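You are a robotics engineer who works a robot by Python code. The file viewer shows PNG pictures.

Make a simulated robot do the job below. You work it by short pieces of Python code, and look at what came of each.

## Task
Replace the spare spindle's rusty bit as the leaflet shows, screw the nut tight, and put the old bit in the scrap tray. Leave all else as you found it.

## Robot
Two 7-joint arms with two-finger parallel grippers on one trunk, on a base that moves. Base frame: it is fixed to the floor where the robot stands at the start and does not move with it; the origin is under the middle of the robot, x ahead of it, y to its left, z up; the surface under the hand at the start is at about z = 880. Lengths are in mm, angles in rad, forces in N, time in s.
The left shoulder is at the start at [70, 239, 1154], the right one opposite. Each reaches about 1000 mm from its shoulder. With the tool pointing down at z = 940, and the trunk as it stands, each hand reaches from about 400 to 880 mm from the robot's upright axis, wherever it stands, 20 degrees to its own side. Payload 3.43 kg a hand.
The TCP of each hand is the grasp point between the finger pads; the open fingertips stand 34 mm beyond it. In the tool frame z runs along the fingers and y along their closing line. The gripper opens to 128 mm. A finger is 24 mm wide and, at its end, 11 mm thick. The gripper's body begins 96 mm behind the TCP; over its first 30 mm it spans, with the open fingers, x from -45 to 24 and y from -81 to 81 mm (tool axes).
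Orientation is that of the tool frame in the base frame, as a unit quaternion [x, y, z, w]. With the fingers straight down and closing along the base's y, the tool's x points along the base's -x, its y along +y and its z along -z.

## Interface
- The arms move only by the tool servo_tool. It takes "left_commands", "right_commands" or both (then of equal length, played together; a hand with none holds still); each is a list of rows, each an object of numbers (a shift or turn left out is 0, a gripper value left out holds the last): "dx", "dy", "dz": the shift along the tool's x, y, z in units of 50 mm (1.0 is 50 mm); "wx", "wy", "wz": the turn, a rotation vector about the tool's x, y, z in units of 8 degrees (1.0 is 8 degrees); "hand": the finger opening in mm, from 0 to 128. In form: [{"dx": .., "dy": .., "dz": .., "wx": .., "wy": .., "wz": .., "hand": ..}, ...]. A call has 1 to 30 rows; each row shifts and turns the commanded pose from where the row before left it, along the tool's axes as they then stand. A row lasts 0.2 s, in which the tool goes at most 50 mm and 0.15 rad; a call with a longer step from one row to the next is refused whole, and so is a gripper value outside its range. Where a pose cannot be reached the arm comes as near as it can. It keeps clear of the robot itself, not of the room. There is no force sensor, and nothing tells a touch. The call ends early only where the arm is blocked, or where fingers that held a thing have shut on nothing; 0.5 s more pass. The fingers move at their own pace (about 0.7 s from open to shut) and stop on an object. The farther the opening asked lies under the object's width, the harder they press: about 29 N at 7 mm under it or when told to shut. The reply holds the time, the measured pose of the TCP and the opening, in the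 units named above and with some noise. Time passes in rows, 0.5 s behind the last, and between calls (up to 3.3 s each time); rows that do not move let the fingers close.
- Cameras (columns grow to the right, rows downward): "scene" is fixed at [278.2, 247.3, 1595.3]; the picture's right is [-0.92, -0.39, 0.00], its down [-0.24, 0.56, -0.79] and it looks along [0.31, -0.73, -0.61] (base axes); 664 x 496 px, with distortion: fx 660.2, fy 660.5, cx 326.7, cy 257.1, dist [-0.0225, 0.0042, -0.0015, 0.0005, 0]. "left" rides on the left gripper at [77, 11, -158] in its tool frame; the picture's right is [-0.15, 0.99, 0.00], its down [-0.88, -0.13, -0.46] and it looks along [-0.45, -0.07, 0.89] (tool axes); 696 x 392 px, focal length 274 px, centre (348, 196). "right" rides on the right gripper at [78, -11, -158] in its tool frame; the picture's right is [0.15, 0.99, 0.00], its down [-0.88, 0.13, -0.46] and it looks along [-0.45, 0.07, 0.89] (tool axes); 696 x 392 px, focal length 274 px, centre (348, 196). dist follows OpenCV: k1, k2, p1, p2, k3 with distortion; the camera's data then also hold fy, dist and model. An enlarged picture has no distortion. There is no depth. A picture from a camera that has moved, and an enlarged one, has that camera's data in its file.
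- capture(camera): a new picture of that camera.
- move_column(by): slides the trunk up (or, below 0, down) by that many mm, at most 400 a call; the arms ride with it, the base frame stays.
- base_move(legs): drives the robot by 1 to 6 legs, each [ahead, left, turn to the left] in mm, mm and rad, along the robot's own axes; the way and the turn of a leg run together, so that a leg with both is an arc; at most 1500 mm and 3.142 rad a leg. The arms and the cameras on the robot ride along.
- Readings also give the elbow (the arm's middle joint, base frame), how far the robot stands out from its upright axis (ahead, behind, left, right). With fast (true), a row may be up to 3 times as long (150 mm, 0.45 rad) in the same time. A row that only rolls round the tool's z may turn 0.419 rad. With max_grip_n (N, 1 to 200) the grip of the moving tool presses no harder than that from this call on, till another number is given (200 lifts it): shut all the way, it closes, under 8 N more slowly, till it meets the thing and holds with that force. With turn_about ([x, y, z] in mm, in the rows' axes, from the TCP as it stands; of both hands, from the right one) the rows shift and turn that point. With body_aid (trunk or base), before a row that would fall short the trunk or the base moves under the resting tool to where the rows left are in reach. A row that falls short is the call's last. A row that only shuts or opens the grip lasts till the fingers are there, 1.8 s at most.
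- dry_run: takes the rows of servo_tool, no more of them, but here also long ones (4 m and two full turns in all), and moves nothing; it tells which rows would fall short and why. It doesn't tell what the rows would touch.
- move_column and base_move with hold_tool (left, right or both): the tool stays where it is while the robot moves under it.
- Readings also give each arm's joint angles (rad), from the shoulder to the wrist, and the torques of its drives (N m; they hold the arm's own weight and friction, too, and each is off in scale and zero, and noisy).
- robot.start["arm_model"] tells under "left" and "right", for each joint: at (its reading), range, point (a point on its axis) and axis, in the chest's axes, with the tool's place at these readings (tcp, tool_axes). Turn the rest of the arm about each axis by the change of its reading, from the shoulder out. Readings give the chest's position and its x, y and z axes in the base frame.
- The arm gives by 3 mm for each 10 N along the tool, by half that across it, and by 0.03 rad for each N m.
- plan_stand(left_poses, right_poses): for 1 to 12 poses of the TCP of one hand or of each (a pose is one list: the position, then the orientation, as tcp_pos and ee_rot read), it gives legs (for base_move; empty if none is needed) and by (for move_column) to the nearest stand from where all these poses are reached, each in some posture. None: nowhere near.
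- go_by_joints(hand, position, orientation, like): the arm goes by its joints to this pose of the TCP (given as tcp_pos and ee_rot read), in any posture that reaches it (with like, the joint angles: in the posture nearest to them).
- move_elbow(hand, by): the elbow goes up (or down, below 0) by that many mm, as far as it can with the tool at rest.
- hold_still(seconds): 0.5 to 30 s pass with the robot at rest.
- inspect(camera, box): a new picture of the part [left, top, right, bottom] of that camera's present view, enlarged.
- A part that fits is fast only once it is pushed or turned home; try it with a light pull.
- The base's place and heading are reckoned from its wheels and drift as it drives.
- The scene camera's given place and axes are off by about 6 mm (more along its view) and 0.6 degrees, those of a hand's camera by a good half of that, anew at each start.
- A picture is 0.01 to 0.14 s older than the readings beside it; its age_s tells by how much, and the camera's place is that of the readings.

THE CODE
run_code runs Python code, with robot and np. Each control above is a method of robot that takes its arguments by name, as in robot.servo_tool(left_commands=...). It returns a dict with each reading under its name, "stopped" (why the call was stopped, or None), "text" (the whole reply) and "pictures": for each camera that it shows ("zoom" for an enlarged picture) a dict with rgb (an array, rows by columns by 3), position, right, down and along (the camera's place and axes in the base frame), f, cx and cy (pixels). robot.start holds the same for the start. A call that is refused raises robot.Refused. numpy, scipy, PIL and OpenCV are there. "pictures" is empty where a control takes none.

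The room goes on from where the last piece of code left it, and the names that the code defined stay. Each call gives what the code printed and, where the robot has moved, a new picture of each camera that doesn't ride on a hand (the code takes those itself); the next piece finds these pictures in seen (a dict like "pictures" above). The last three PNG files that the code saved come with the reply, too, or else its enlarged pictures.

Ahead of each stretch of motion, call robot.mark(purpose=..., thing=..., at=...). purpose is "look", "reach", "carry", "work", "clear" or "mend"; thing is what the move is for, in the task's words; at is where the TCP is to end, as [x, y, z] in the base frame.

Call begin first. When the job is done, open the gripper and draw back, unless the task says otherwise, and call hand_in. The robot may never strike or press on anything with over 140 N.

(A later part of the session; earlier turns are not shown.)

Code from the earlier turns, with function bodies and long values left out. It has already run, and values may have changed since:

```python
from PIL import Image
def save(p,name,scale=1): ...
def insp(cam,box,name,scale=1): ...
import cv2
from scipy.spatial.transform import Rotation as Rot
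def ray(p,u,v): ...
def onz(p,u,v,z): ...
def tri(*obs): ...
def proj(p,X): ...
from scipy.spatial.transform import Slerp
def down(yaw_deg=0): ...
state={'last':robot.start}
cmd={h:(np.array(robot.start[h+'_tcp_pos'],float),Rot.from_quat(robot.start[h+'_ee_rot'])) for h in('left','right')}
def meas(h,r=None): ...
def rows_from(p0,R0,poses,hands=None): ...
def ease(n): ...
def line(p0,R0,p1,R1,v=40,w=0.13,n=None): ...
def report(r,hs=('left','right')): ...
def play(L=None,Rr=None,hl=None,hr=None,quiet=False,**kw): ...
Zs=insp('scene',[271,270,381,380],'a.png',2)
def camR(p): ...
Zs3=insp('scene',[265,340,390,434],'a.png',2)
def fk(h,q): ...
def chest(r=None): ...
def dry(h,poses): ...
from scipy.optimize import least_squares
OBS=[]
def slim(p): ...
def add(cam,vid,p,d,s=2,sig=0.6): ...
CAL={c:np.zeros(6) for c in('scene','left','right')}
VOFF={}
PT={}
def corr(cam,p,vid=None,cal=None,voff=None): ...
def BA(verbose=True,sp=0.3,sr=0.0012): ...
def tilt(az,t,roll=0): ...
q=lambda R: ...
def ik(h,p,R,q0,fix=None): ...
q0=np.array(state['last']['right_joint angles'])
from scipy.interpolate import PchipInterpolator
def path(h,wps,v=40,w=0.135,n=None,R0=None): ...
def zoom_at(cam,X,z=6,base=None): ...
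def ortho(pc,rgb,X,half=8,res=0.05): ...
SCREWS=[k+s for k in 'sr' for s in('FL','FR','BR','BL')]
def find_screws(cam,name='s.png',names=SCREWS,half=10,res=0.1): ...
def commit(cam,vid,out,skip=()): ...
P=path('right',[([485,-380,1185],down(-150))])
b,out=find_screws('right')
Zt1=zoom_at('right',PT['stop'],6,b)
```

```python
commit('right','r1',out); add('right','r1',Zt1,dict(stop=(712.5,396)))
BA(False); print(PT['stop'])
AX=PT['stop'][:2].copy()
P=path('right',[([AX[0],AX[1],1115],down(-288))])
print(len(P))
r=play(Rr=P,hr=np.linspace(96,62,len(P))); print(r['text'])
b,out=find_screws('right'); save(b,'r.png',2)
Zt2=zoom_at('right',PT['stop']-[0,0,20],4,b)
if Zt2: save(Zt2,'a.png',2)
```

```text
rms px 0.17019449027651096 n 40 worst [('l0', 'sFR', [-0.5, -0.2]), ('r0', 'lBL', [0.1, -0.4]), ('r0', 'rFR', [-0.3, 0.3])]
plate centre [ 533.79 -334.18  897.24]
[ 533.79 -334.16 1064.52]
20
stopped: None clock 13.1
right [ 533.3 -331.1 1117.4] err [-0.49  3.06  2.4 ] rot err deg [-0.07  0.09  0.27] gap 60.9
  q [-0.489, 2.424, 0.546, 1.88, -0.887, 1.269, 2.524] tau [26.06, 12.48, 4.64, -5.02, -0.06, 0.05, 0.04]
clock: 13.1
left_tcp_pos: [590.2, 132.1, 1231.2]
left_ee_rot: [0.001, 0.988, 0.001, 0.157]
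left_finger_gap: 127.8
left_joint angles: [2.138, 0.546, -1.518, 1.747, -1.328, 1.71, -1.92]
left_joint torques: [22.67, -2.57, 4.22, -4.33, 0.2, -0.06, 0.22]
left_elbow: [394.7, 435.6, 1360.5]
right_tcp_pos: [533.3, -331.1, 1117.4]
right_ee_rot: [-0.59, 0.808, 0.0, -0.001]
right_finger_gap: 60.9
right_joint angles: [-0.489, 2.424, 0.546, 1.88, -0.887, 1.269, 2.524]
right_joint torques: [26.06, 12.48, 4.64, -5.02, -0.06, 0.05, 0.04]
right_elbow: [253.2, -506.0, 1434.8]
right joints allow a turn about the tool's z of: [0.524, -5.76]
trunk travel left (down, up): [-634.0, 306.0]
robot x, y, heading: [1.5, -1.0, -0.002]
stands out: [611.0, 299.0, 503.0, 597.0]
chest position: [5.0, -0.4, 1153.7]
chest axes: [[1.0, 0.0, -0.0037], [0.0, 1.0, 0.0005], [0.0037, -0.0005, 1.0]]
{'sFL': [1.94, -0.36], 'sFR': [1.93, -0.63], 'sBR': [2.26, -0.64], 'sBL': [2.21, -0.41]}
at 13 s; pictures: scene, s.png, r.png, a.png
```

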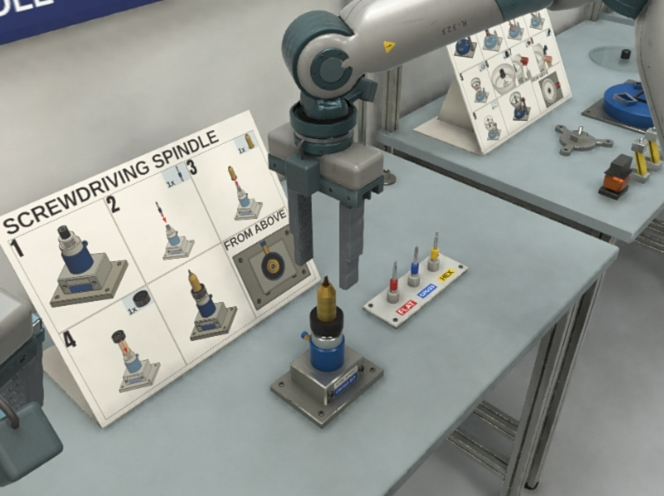

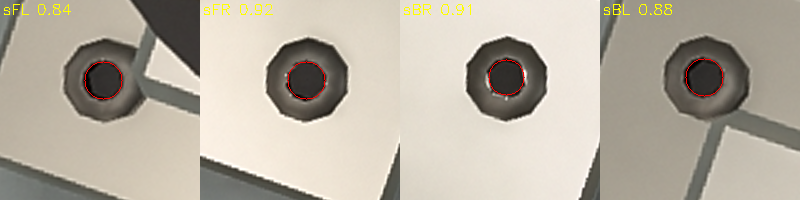

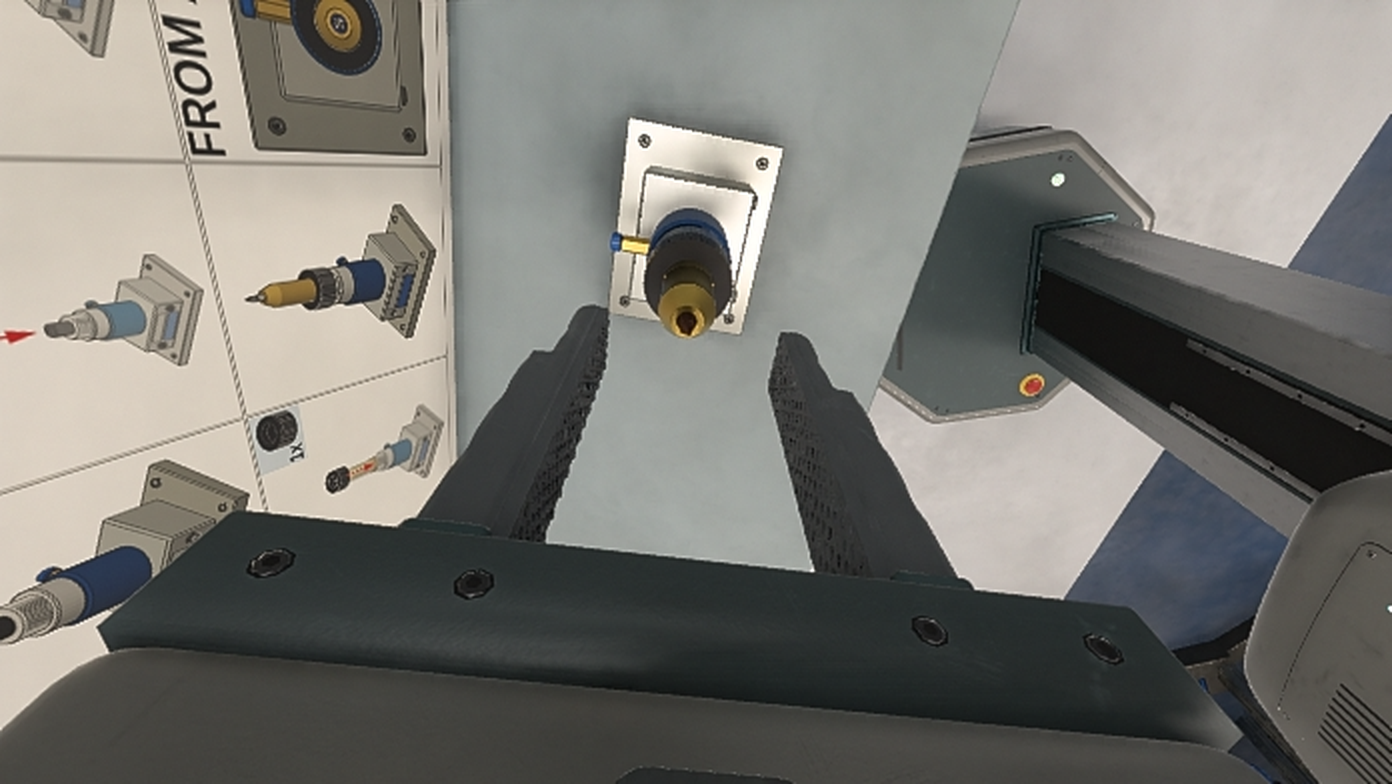

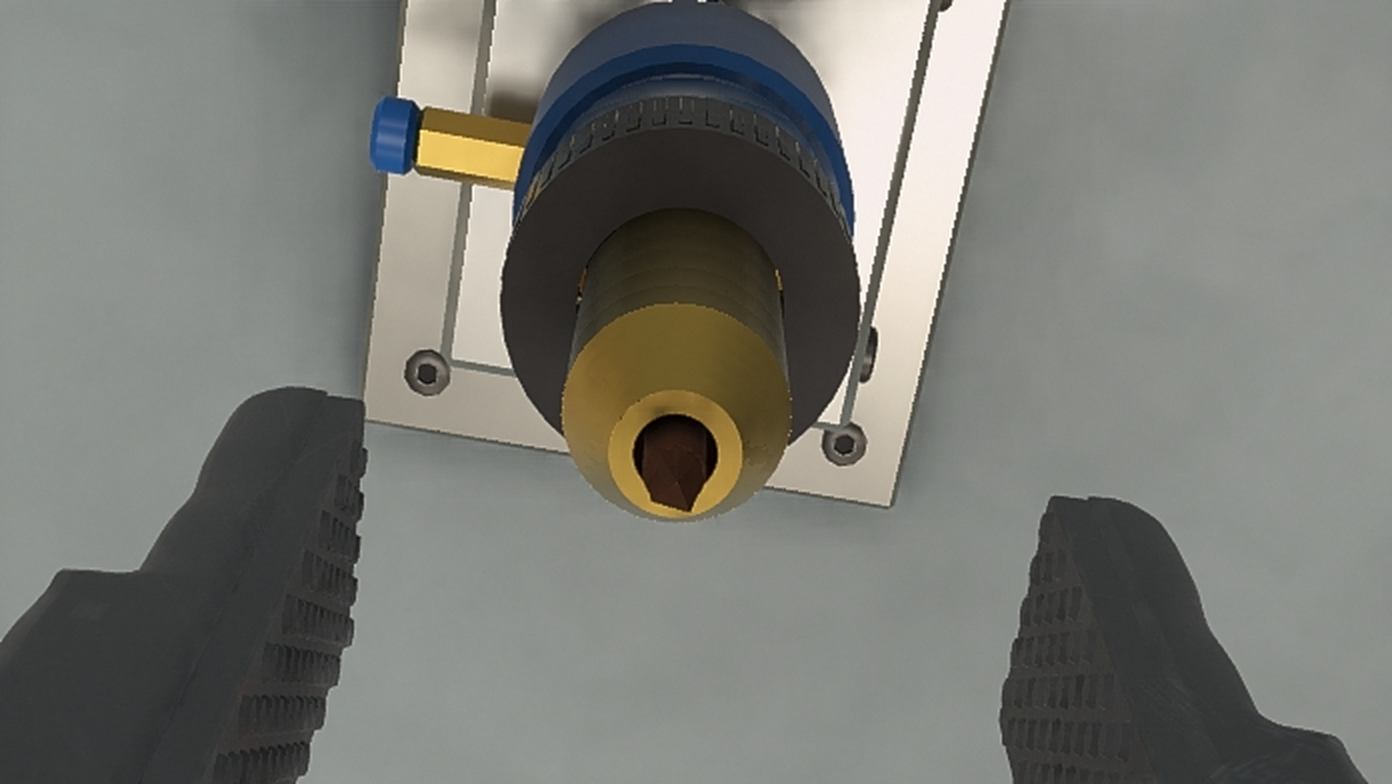

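```python
commit('right','r2',out); add('right','r2',Zt2,dict(stop=(675,455.5)))
BA()
AX=PT['stop'][:2].copy()
def overlay(cam,p,circles,name,vid=None,s=2,pts=(),pc=None):
    pc=pc or corr(cam,p,vid); im=cv2.resize(np.asarray(p['rgb']).astype(np.uint8),None,fx=s,fy=s,interpolation=cv2.INTER_CUBIC)
    for c,rad in circles:
        for a in np.linspace(0,2*np.pi,48,endpoint=False):
            uv=proj(pc,np.array(c)+rad*np.array([np.cos(a),np.sin(a),0]))*s-0.5
            cv2.circle(im,(int(round(uv[0])),int(round(uv[1]))),1,(0,255,0),-1)
    for X in pts:
        uv=proj(pc,X)*s-0.5; cv2.drawMarker(im,(int(round(uv[0])),int(round(uv[1]))),(255,0,0),cv2.MARKER_CROSS,12,1)
    Image.fromarray(im).save(name)
def ring_fit(pc,pix,ax=None,s=2):
    ax=AX if ax is None else ax
    def f(x): return [np.linalg.norm(onz(pc,(u+.5)/s,(v+.5)/s,x[0])[:2]-ax)-x[1] for u,v in pix]
    o=least_squares(f,[1020,15]); return o.x,np.round(o.fun,2)
Zsc=corr('scene',Zs)
print('nut top',ring_fit(Zsc,[(516,412),(824,412),(670,514),(582,326),(757,324)]))
print('nut bottom',ring_fit(Zsc,[(519,505),(823,505),(670,606)]))
print('cone base',ring_fit(Zsc,[(580,198),(754,198),(667,254)]))
print('silver top',ring_fit(Zsc,[(531,548),(812,548),(670,641)]))
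print('blue top',ring_fit(Zsc,[(511,634),(834,634),(672,744)]))
pT,RT=meas('right'); g=state['last']['right_finger_gap']
fp=[pT+RT.apply([x,y*g/2,34]) for x in(-12,0,12) for y in(-1,1)]
C=lambda z:[AX[0],AX[1],z]
overlay('right',Zt2,[(C(PT['stop'][2]),6.7),(C(1015),22),(C(1052),12)],'a.png','r2',pts=fp)
Z=robot.inspect(camera='scene',box=[271,235,391,325])['pictures']['zoom']
overlay('scene',Z,[(C(PT['stop'][2]),6.7),(C(1015),22),(C(1052),12)],'b.png',pts=fp)
```

```text
rms px 0.19250912222598057 n 45 worst [('r0', 'stop', [-0.4, 0.4]), ('l0', 'sFR', [-0.5, -0.2]), ('r0', 'rFR', [-0.3, 0.4])]
scene [0.74 1.53 4.68] [ 0.03 -0.69  0.16] sd [1.9  2.48 2.82] [0.11 0.13 0.1 ]
left [-1.5   1.35  2.93] [-0.05  0.06  0.4 ] sd [1.69 2.08 2.44] [0.19 0.18 0.18]
right [ 2.04 -0.59 -0.26] [-0.12 -0.14  0.19] sd [0.35 1.14 2.12] [0.06 0.08 0.13]
l0 [-0.04 -0.01  0.01] [ 0.    0.01 -0.04]
l1 [ 0.06 -0.01 -0.  ] [ 0.   -0.02  0.03]
r0 [ 0.16 -0.15  0.07] [-0.04 -0.05 -0.  ]
r1 [0.07 0.13 0.17] [ 0.01 -0.02  0.  ]
r2 [-0.26  0.03 -0.26] [-0.    0.04 -0.01]
ctip [ 486.35 -582.19  969.35] [0.64 0.72 2.76]
lBL [ 472.97 -556.41  891.81] [0.62 0.72 2.93]
lBR [ 459.7  -594.5   891.41] [0.69 0.81 2.95]
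lFL [ 460.34 -552.14  891.48] [0.61 0.7  2.93]
lFR [ 447.02 -589.82  891.35] [0.69 0.8  2.94]
rBL [ 532.67 -503.75  892.92] [0.53 0.59 2.92]
rBR [ 472.13 -673.12  892.92] [0.84 0.99 2.93]
rFL [ 485.65 -486.96  892.94] [0.47 0.53 2.92]
rFR [ 425.13 -656.32  892.94] [0.82 0.95 2.93]
sBL [ 588.1  -297.51  896.86] [0.58 0.5  2.91]
sBR [ 552.64 -397.37  896.86] [0.45 0.42 2.91]
sFL [ 516.56 -272.06  896.87] [0.48 0.5  2.9 ]
sFR [ 481.06 -371.91  896.86] [0.38 0.37 2.91]
stop [ 534.58 -334.7  1064.08] [0.35 0.33 2.58]
plate centre [ 534.59 -334.71  896.86]
nut top (array([1012.49,   21.99]), array([ 0.  ,  0.13, -0.06, -0.1 ,  0.03]))
nut bottom (array([994.71,  22.06]), array([-0.04,  0.04, -0.  ]))
cone base (array([999.98,  57.66]), array([ 5.07,  4.56, -9.63]))
silver top (array([986.26,  20.52]), array([-0.04,  0.04, -0.  ]))
blue top (array([968.81,  23.86]), array([-0.02,  0.02, -0.  ]))
at 13 s; pictures: a.png, b.png
```

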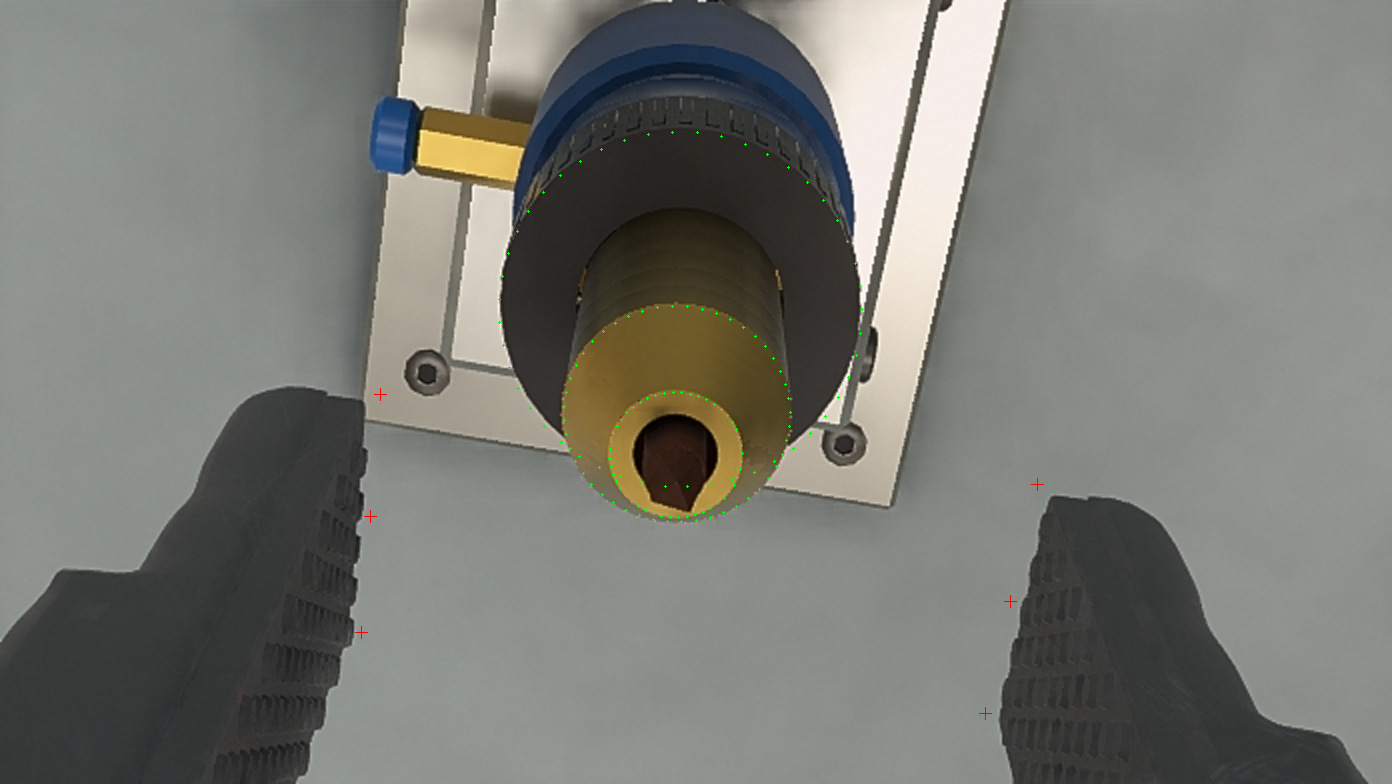

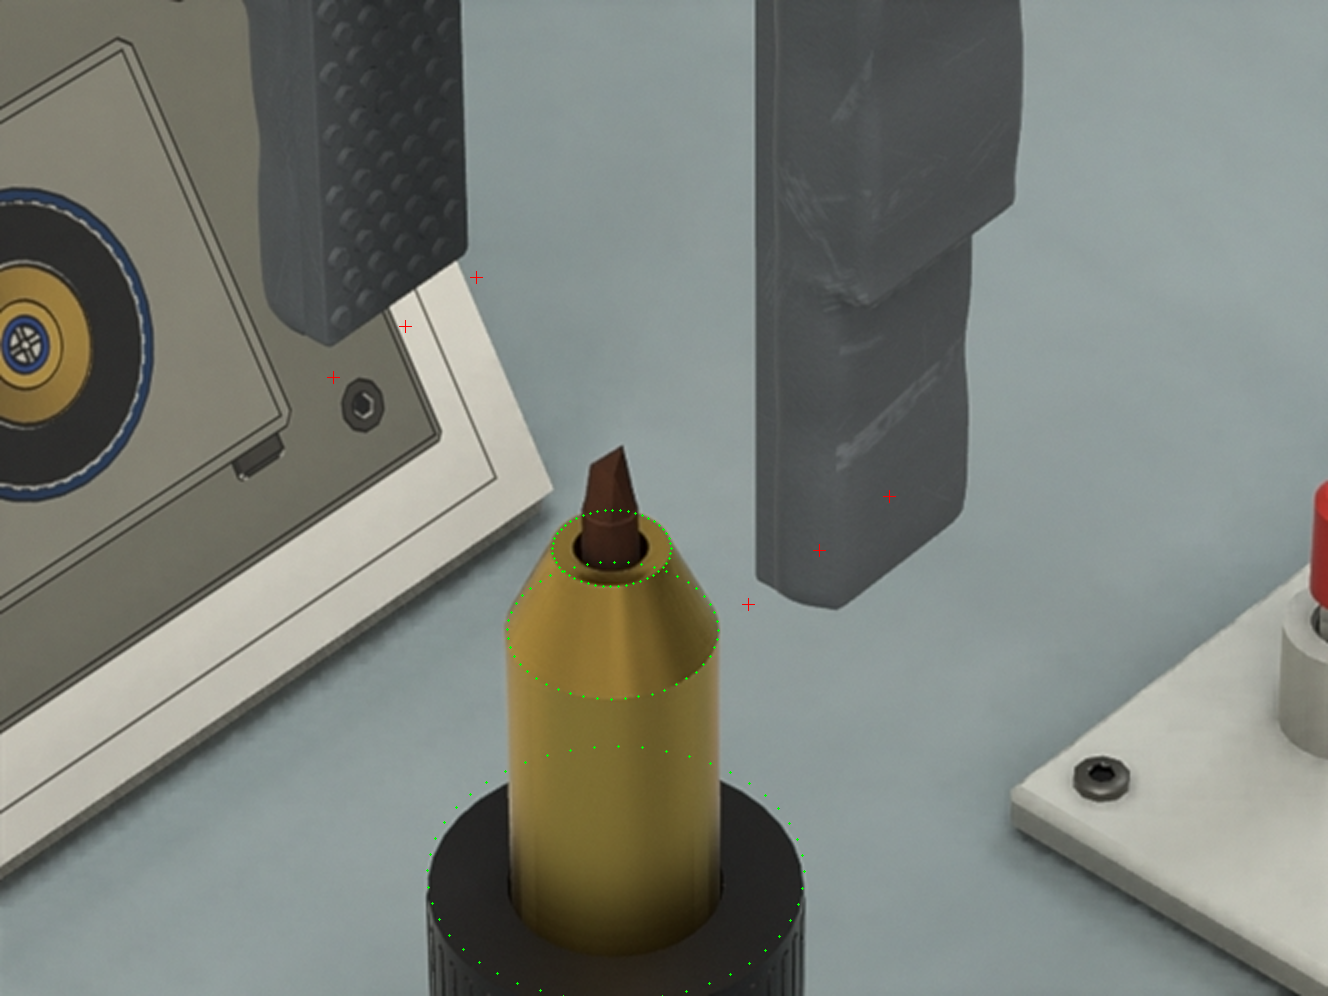

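```python
Zc=corr('scene',Z);Zr_=corr('right',Zt2,'r2')
for a,b_ in(((468,253),(363,401)),((757,581),(1000,725))):
    X,e=tri((Zc,a[0]/2,a[1]/2),(Zr_,b_[0]/2,b_[1]/2)); print(X,e,RT.inv().apply(X-pT))
for (u,v),(x,y) in(((329,347),(-12,-1)),((468,253),(12,-1)),((757,581),(-12,1))):
    o,d=ray(Zc,u/2,v/2); o=RT.inv().apply(o-pT); d=RT.inv().apply(d); t=((np.array([x,y*(g/2+1.2)])-o[:2])@d[:2])/(d[:2]@d[:2]); print(o+t*d)
# table height from the plate's near corner
Z3=corr('scene',Zs3)
ex=(PT['sBL']-PT['sFL']);ex/=np.linalg.norm(ex);ey=PT['sFL']-PT['sFR'];ey/=np.linalg.norm(ey)
print(np.degrees(np.arctan2(ex[1],ex[0])),np.linalg.norm(PT['sBL']-PT['sFL']),np.linalg.norm(PT['sFL']-PT['sFR']))
for z in(892,893,894,895):
    X=onz(Z3,601/2,880/2,z)-PT['stop']; X2=onz(Z3,1256/2,313/2,z)-PT['stop'];X3=onz(Z3,57/2,477/2,z)-PT['stop'];print(z,X@ex,X@ey,X2@ex,X2@ey,X3@ex,X3@ey)
for z in(882,883,884,885,886):
    X=onz(Z3,603/2,944/2,z)-PT['stop'];print(z,X@ex,X@ey)
```

```text
[ 559.76 -352.33 1086.13] [0.0, 0.0] [ 12.11 -31.7   31.25]
[ 506.92 -310.71 1086.83] [0.1, 0.1] [-11.44  31.3   30.59]
[-11.62 -31.26  30.35]
[ 12.   -31.64  31.14]
[-11.99  31.66  30.03]
-19.584506418741842 75.9271022617572 105.9746068475736
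892 -47.10360012730757 62.255437280148676 -47.32038743640264 -66.49748285435454 51.00147441531481 62.787295845566184
893 -47.65886567621744 62.82423431746659 -47.875342951358434 -65.74455245099236 50.30590589243994 63.355332256190756
894 -48.214131225127375 63.393031354784526 -48.43029846631415 -64.99162204763039 49.61033736956512 63.923368666815215
895 -48.7693967740373 63.96182839210241 -48.98525398126985 -64.23869164426827 48.914768846690265 64.49140507743978
882 -48.527321997001316 63.61194312038887
883 -49.072751095925604 64.17080769069919
884 -49.618180194849835 64.72967226100954
885 -50.163609293774066 65.28853683131987
886 -50.70903839269832 65.8474014016303
at 13 s; pictures: none, as the robot has not moved
```

```python
import inspect as _i
ZS=893.5
def BA(verbose=True,sp=0.3,sr=0.0012):
    names=sorted({o[3] for o in OBS}); vids=sorted({o[1] for o in OBS if o[0]!='scene'}); cams=list(CAL)
    for n in names:
        if n not in PT:
            ob=[(corr(o[0],o[2]),o[4],o[5]) for o in OBS if o[3]==n]
            PT[n]=tri(*ob)[0] if len(ob)>1 else onz(*ob[0],892)
    x0=np.concatenate([CAL[c] for c in cams]+[VOFF.get(v,np.zeros(6)) for v in vids]+[PT[n] for n in names])
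    ci=np.array([cams.index(o[0]) for o in OBS]); vi=np.array([vids.index(o[1]) if o[0]!='scene' else len(vids) for o in OBS]); ni=np.array([names.index(o[3]) for o in OBS])
    R0_=Rot.concatenate([camR(o[2]) for o in OBS]); O0=np.array([o[2]['position'] for o in OBS]); F=np.array([o[2]['f'] for o in OBS]); C=np.array([[o[2]['cx'],o[2]['cy']] for o in OBS]); UV=np.array([o[4:6] for o in OBS]); SG=np.array([o[6] for o in OBS])
    def un(x): return x[:18].reshape(3,6),x[18:18+6*len(vids)].reshape(-1,6),x[18+6*len(vids):].reshape(-1,3)
    def rp(x):
        c,v,X=un(x); v2=np.vstack([v,np.zeros(6)])
        o=O0+R0_.apply(c[ci,:3])+v2[vi,:3]; R=Rot.from_rotvec(v2[vi,3:])*R0_*Rot.from_rotvec(c[ci,3:])
        d=R.inv().apply(X[ni]-o); return (C+F[:,None]*d[:,:2]/d[:,2:]-UV)
    def res(x):
        c,v,X=un(x); g=dict(zip(names,X))
        r=[(rp(x)/SG[:,None]).ravel(),c[0]/np.array([5,5,8,.008,.008,.008]),c[1]/np.array([3,3,4,.005,.005,.005]),c[2]/np.array([3,3,4,.005,.005,.005]),(v/np.array([sp]*3+[sr]*3)).ravel(),[(g['sFL'][2]-ZS)/0.1]]
        for k in 'sr':
            a,b,cc,d=[g[k+s] for s in('FL','FR','BR','BL')]
            r.append((a+cc-b-d)/0.1); r.append(np.array([a[2]-b[2],a[2]-d[2],(b-a)@(d-a)/np.linalg.norm(b-a)])/0.05)
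        return np.concatenate(r)
    s=least_squares(res,x0,x_scale='jac',loss='soft_l1',f_scale=2); c,v,X=un(s.x)
    for i,k in enumerate(cams): CAL[k]=c[i]
    for i,k in enumerate(vids): VOFF[k]=v[i]
    for i,k in enumerate(names): PT[k]=X[i]
    sd=np.sqrt(np.diag(np.linalg.inv(s.jac.T@s.jac))); sc,sv,sX=un(sd); e=rp(s.x)
    print('rms px',np.sqrt((e**2).mean()).round(3),'n',len(OBS),'worst',[(OBS[i][1],OBS[i][3],e[i].round(1).tolist()) for i in np.argsort(-np.linalg.norm(e,axis=1))[:3]])
    if verbose:
        for i,k in enumerate(cams): print(k,c[i,:3],np.degrees(c[i,3:]),'sd',sc[i,:3],np.degrees(sc[i,3:]))
        for i,k in enumerate(vids): print(k,v[i,:3],np.degrees(v[i,3:]))
    print('plate centre',np.mean([PT['s'+s] for s in('FL','FR','BR','BL')],0),'stop',PT['stop'],sX[names.index('stop')],'ctip',PT['ctip'])
BA(); AX=PT['stop'][:2].copy()
def sync(h):
    p,R=meas(h); Rc=cmd[h][1]; cmd[h]=(p,Rc*Rot.from_rotvec(0.7*(Rc.inv()*R).as_rotvec()))
sync('right')
P=path('right',[([AX[0],AX[1],1085],down(-296)),([AX[0],AX[1],1027],down(-308))],v=25)
robot.mark(purpose='reach',thing='nut',at=[AX[0],AX[1],1027])
r=play(Rr=P)
b,out=find_screws('right'); save(b,'r.png',2)
Z=robot.inspect(camera='scene',box=[261,265,394,365])['pictures']['zoom']; save(Z,'a.png',2)
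```

```text
rms px 0.193 n 45 worst [('r0', 'stop', [-0.3, 0.4]), ('l0', 'sFR', [-0.5, -0.2]), ('r0', 'rFR', [-0.3, 0.3])]
scene [0.49 3.43 4.5 ] [ 0.01 -0.68  0.18] sd [1.89 1.88 2.84] [0.11 0.13 0.1 ]
left [-1.11  0.5   4.05] [-0.05  0.11  0.48] sd [1.65 1.93 2.3 ] [0.19 0.18 0.17]
right [ 2.06 -1.75  1.81] [-0.11 -0.16  0.22] sd [0.34 0.55 1.18] [0.06 0.08 0.13]
l0 [-0.01 -0.02  0.02] [-0.    0.   -0.03]
l1 [ 0.04  0.01 -0.02] [ 0.01 -0.01  0.02]
r0 [ 0.13 -0.14  0.11] [-0.04 -0.05 -0.  ]
r1 [0.07 0.11 0.16] [ 0.01 -0.03  0.  ]
r2 [-0.22  0.04 -0.32] [ 0.    0.04 -0.01]
plate centre [ 534.75 -334.66  893.5 ] stop [ 534.71 -334.66 1061.18] [0.33 0.33 0.64] ctip [ 486.24 -582.53  966.24]
stopped: None clock 14.5
right [ 535.1 -335.1 1026.3] err [ 0.39 -0.44 -0.7 ] rot err deg [ 0.1  -0.21 -0.15] gap 60.9
  q [-0.572, 2.456, 0.414, 1.976, -0.972, 1.021, 2.913] tau [26.42, 12.38, 4.29, -4.3, -0.1, -0.02, 0.03]
{'sFR': [0.51, 0.53], 'sBR': [0.31, 0.59]}
at 15 s; pictures: scene, s.png, r.png, a.png
```

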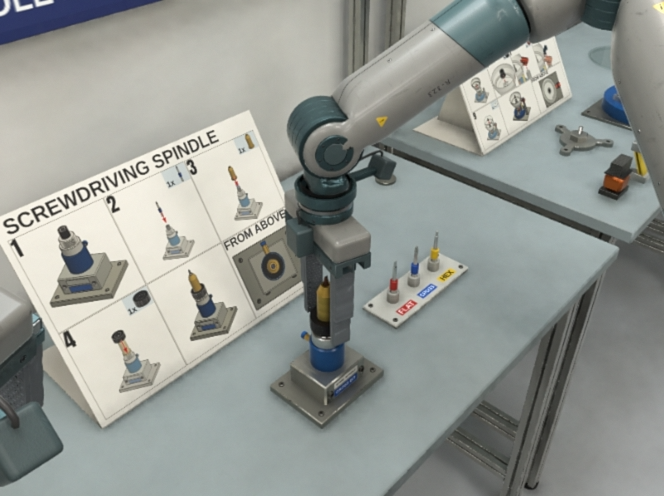

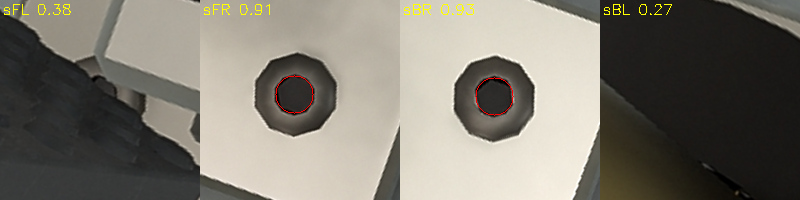

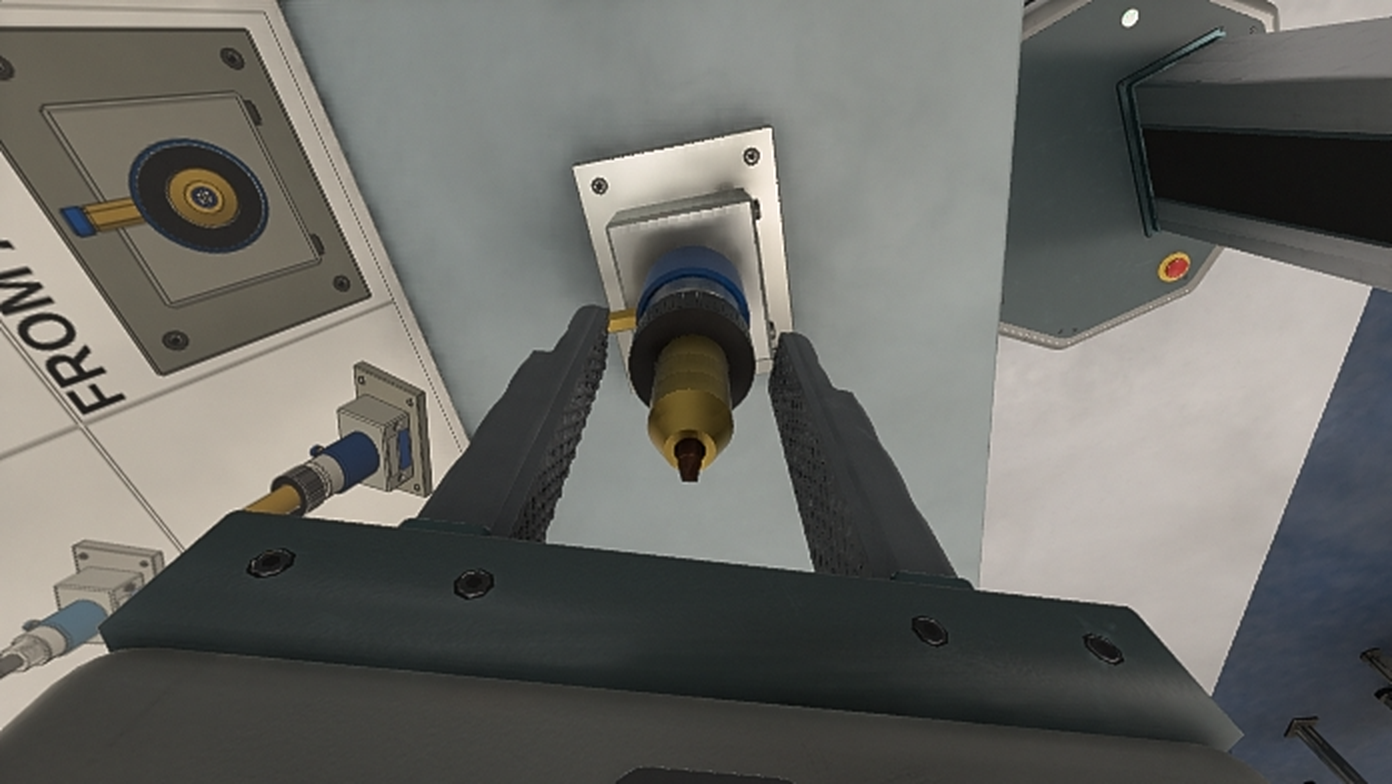

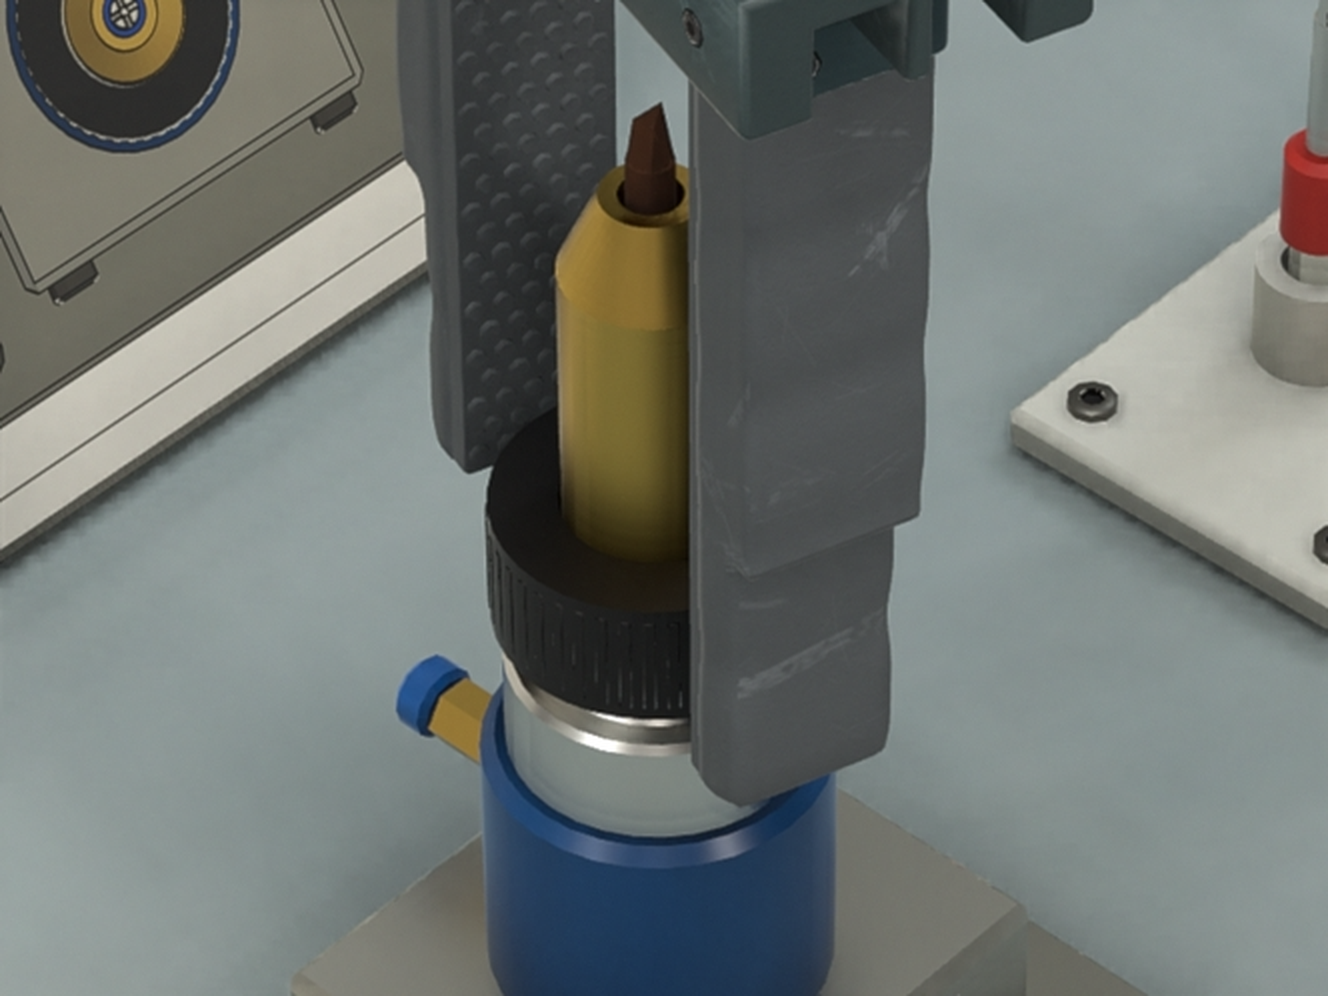

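```python
commit('right','r3',out)
def find_ring(cam,X,rad,name=None,base=None,sign=None,half=None,res=0.04,span=1.2,p=None,vid=None):
    """fit a horizontal circle near X with radius about rad in a 6x picture"""
    p=p or zoom_at(cam,X,6,base); pc=corr(cam,p,vid); half=half or rad+5
    im=ortho(pc,p['rgb'],X,half,res); G=np.log(cv2.GaussianBlur(im.astype(np.float32),(0,0),1.5)+15)
    cx=cy=half/res-0.5; r_=rad/res; ang=np.linspace(0,2*np.pi,120,endpoint=False)
    for sp in(span,span*0.6,0.4):
        rs=r_+np.arange(-sp,sp,res/2)/res
        xs=(cx+np.outer(np.cos(ang),rs)).astype(np.float32); ys=(cy+np.outer(np.sin(ang),rs)).astype(np.float32)
        pr=cv2.remap(G,xs,ys,cv2.INTER_LINEAR); d=np.gradient(pr,axis=1); d=np.linalg.norm(d,axis=2) if sign is None else sign*d.sum(2)
        d=cv2.GaussianBlur(d,(9,1),2); j=d.argmax(1); wv=np.clip(d.max(1),0,None); wv=np.minimum(wv/(np.median(wv)+1e-9),1)
        ex_=cx+np.cos(ang)*rs[j]; ey_=cy+np.sin(ang)*rs[j]
        s=least_squares(lambda c:wv*(np.hypot(ex_-c[0],ey_-c[1])-c[2]),[cx,cy,r_],loss='cauchy',f_scale=0.08/res); cx,cy,r_=s.x
    Y=np.array([X[0]-((cy+0.5)*res-half),X[1]-((cx+0.5)*res-half),X[2]])
    if name:
        for a in ang[::2]: cv2.circle(im,(int(round(cx+r_*np.cos(a))),int(round(cy+r_*np.sin(a)))),1,(0,255,0),-1)
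        Image.fromarray(im).save(name)
    return Y,r_*res,(slim(p),proj(pc,Y),Y-X)
Y,rad,o=find_ring('right',PT['stop'],4.2,'a.png',sign=1); print(Y-PT['stop'],rad)
if abs(rad-4.2)<0.2: commit('right','r3',{'stop':o})
def roll_rows(deg,vmax=22,start=(3,6,12),end=(10,)):
    """pure rolls; deg>0 is anticlockwise from above"""
    A=abs(deg); rest=A-sum(start)-sum(end); n=max(1,int(np.ceil(rest/vmax)))
    return np.sign(deg)*np.array(list(start)+[rest/n]*n+list(end))
def roll_poses(p,R,steps):
    out=[]
    for s in steps:
        R=R*Rot.from_euler('z',-s,degrees=True); out.append((p,R))
    return out
def yaw(R): 
    y=R.apply([0,1,0]); return np.degrees(np.arctan2(-y[0],y[1]))
robot.mark(purpose='work',thing='nut',at=[AX[0],AX[1],1027])
P=[cmd['right']]+roll_poses(*cmd['right'],roll_rows(150))
r=play(Rr=P,hr=[0]+[None]*(len(P)-1))
b,out=find_screws('right'); save(b,'r.png',2)
Y,rad,o=find_ring('right',PT['stop'],4.2,'b.png',sign=1); print(Y-PT['stop'],rad)
Z=robot.inspect(camera='scene',box=[271,270,381,380])['pictures']['zoom']; save(Z,'c.png',2)
```

```text
[0.05 0.13 0.  ] 4.255139054203643
stopped: None clock 17.6
right [ 533.  -335.7 1027. ] err [-1.71 -1.04  0.  ] rot err deg [-0.13  0.09 -0.1 ] gap 42.3
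  q [-0.787, 2.243, 0.808, 1.974, -1.182, 1.312, 0.459] tau [28.34, 12.26, 5.92, -4.97, -0.95, -0.14, -0.11]
{'sFL': [-0.3, -1.82], 'sBR': [-0.16, -2.01], 'sBL': [-0.15, -1.85], 'rFL': [-0.2, -2.42], 'rBR': [0.18, -3.22], 'rBL': [0.0, -2.4]}
[-0.24 -1.81  0.  ] 4.323928355175982
at 18 s; pictures: scene, r.png, b.png, c.png
```

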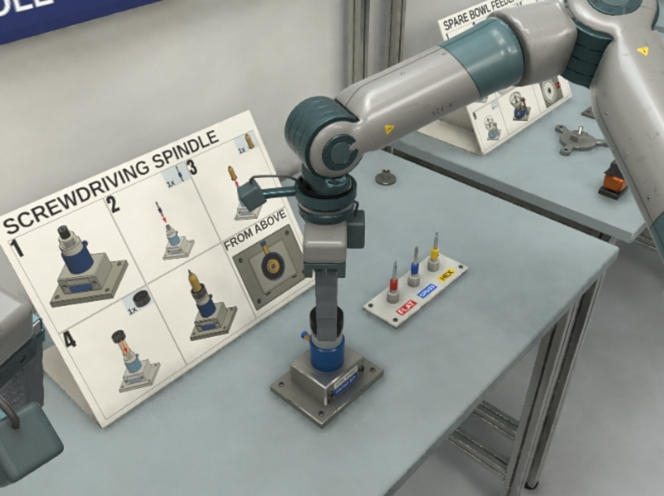

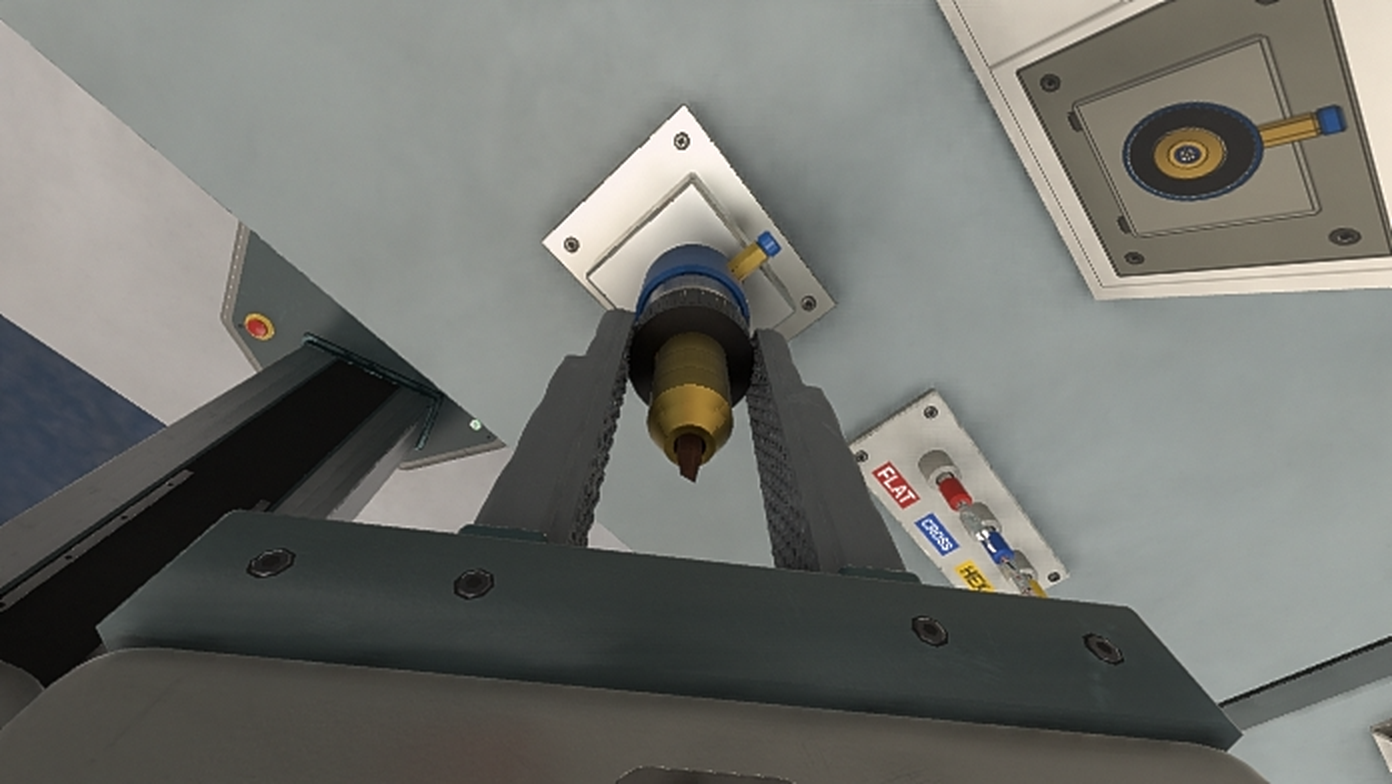

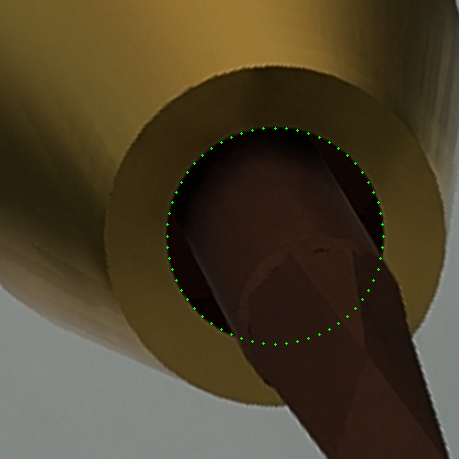

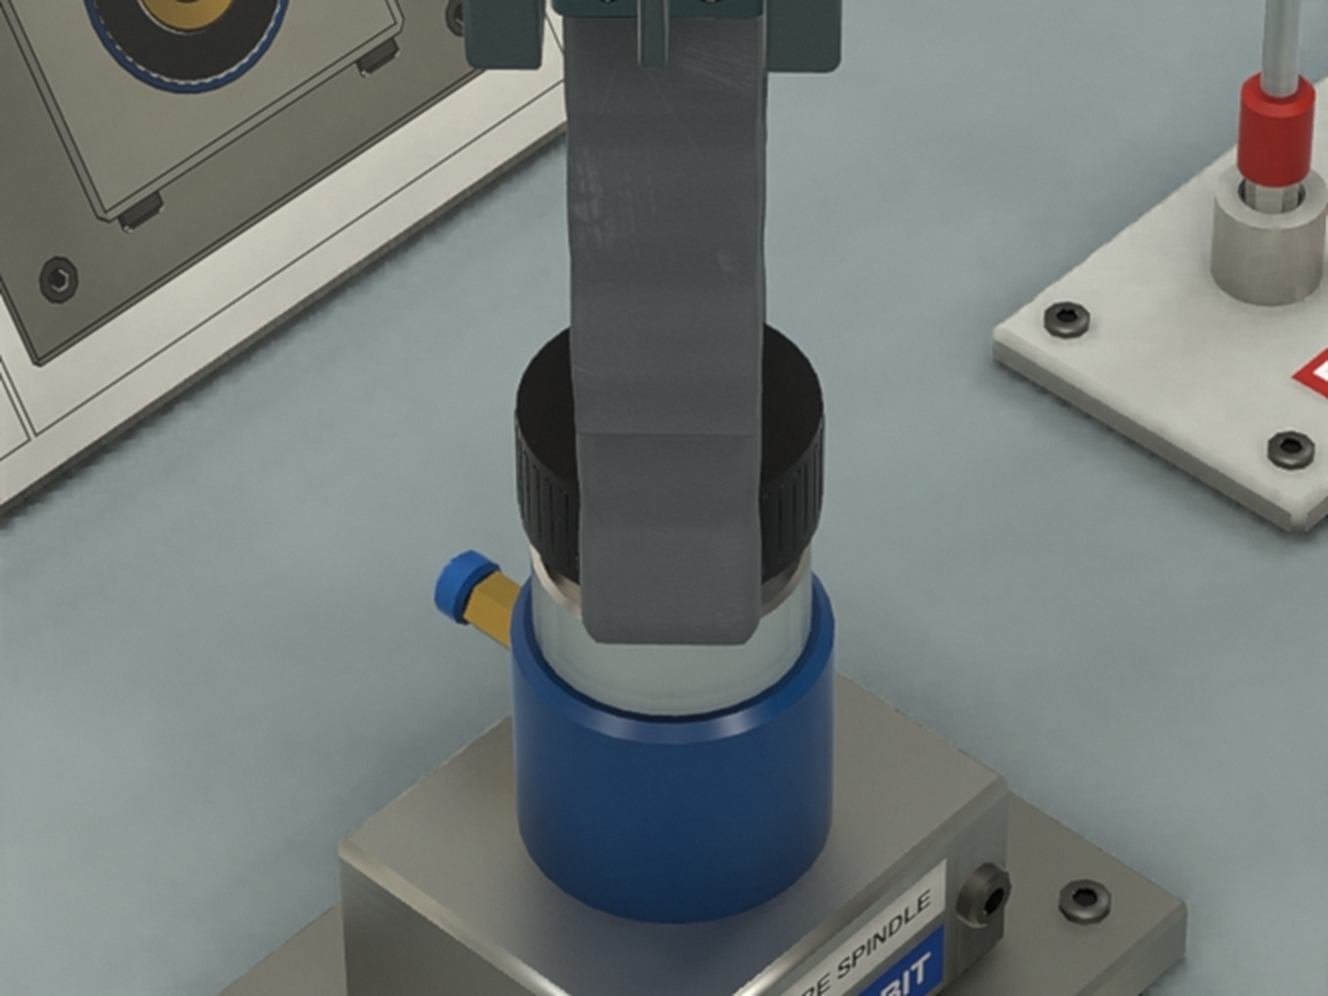

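```python
commit('right','r4',out); commit('right','r4',{'stop':o})
def nut_top(Z,zs=np.arange(1004,1030,0.05),ax=None):
    """height of the nut's top from its far outline in a scene enlargement"""
    ax=AX if ax is None else ax
    pc=corr('scene',Z); G=cv2.GaussianBlur(np.asarray(Z['rgb']).astype(np.float32).mean(2),(0,0),0.7)
    az=np.arctan2(ax[1]-pc['position'][1],ax[0]-pc['position'][0]); res=[]
    for side in(-1,1):
        a=az+side*np.radians(np.linspace(42,62,20)); sc=[]
        for z in zs:
            v=[]
            for rr_ in(21.6,22.2):
                Q=np.stack([ax[0]+rr_*np.cos(a),ax[1]+rr_*np.sin(a),np.full_like(a,z)],-1)-pc['position']; d=Q@pc['along']
                v.append(cv2.remap(G,(pc['cx']+pc['f']*(Q@pc['right'])/d-.5).astype(np.float32)[None],(pc['cy']+pc['f']*(Q@pc['down'])/d-.5).astype(np.float32)[None],cv2.INTER_LINEAR).mean())
            sc.append(v[1]-v[0])
        sc=np.array(sc); m=sc>0.8*sc.max(); res.append((round(float(zs[m].mean()),2),round(float(sc.max()))))
    return res
print('start',nut_top(Zs),'150 deg',nut_top(Z))
p0,R0c=cmd['right']; p1=p0+[0,0,2.5]
P=roll_poses(p1,R0c,roll_rows(182,start=(7,15)))
r=play(Rr=P)
b,out=find_screws('right'); save(b,'r.png',2)
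Y,rad,o=find_ring('right',PT['stop'],4.2,'b.png',sign=1,span=2); print(Y-PT['stop'],rad)
Z=robot.inspect(camera='scene',box=[271,270,381,380])['pictures']['zoom']; save(Z,'c.png',2); print(nut_top(Z))
```

```text
start [(1009.97, 76), (1010.17, 81)] 150 deg [(1010.55, 80), (1010.8, 80)]
stopped: None clock 20.1
right [ 535.6 -334.8 1028.1] err [ 0.89 -0.14 -1.4 ] rot err deg [ 0.   0.  -0.1] gap 42.3
  q [-0.881, 2.196, 0.953, 1.972, -1.23, 1.396, -2.684] tau [29.33, 11.62, 6.23, -3.87, -0.26, 0.74, -0.09]
{'sFL': [0.82, -0.47], 'sFR': [0.98, -0.31], 'sBR': [0.89, -0.22], 'rBL': [1.11, -0.24]}
[ 0.37 -0.28  0.  ] 4.279352743316037
[(1011.32, 77), (1011.57, 76)]
at 20 s; pictures: scene, r.png, b.png, c.png
```

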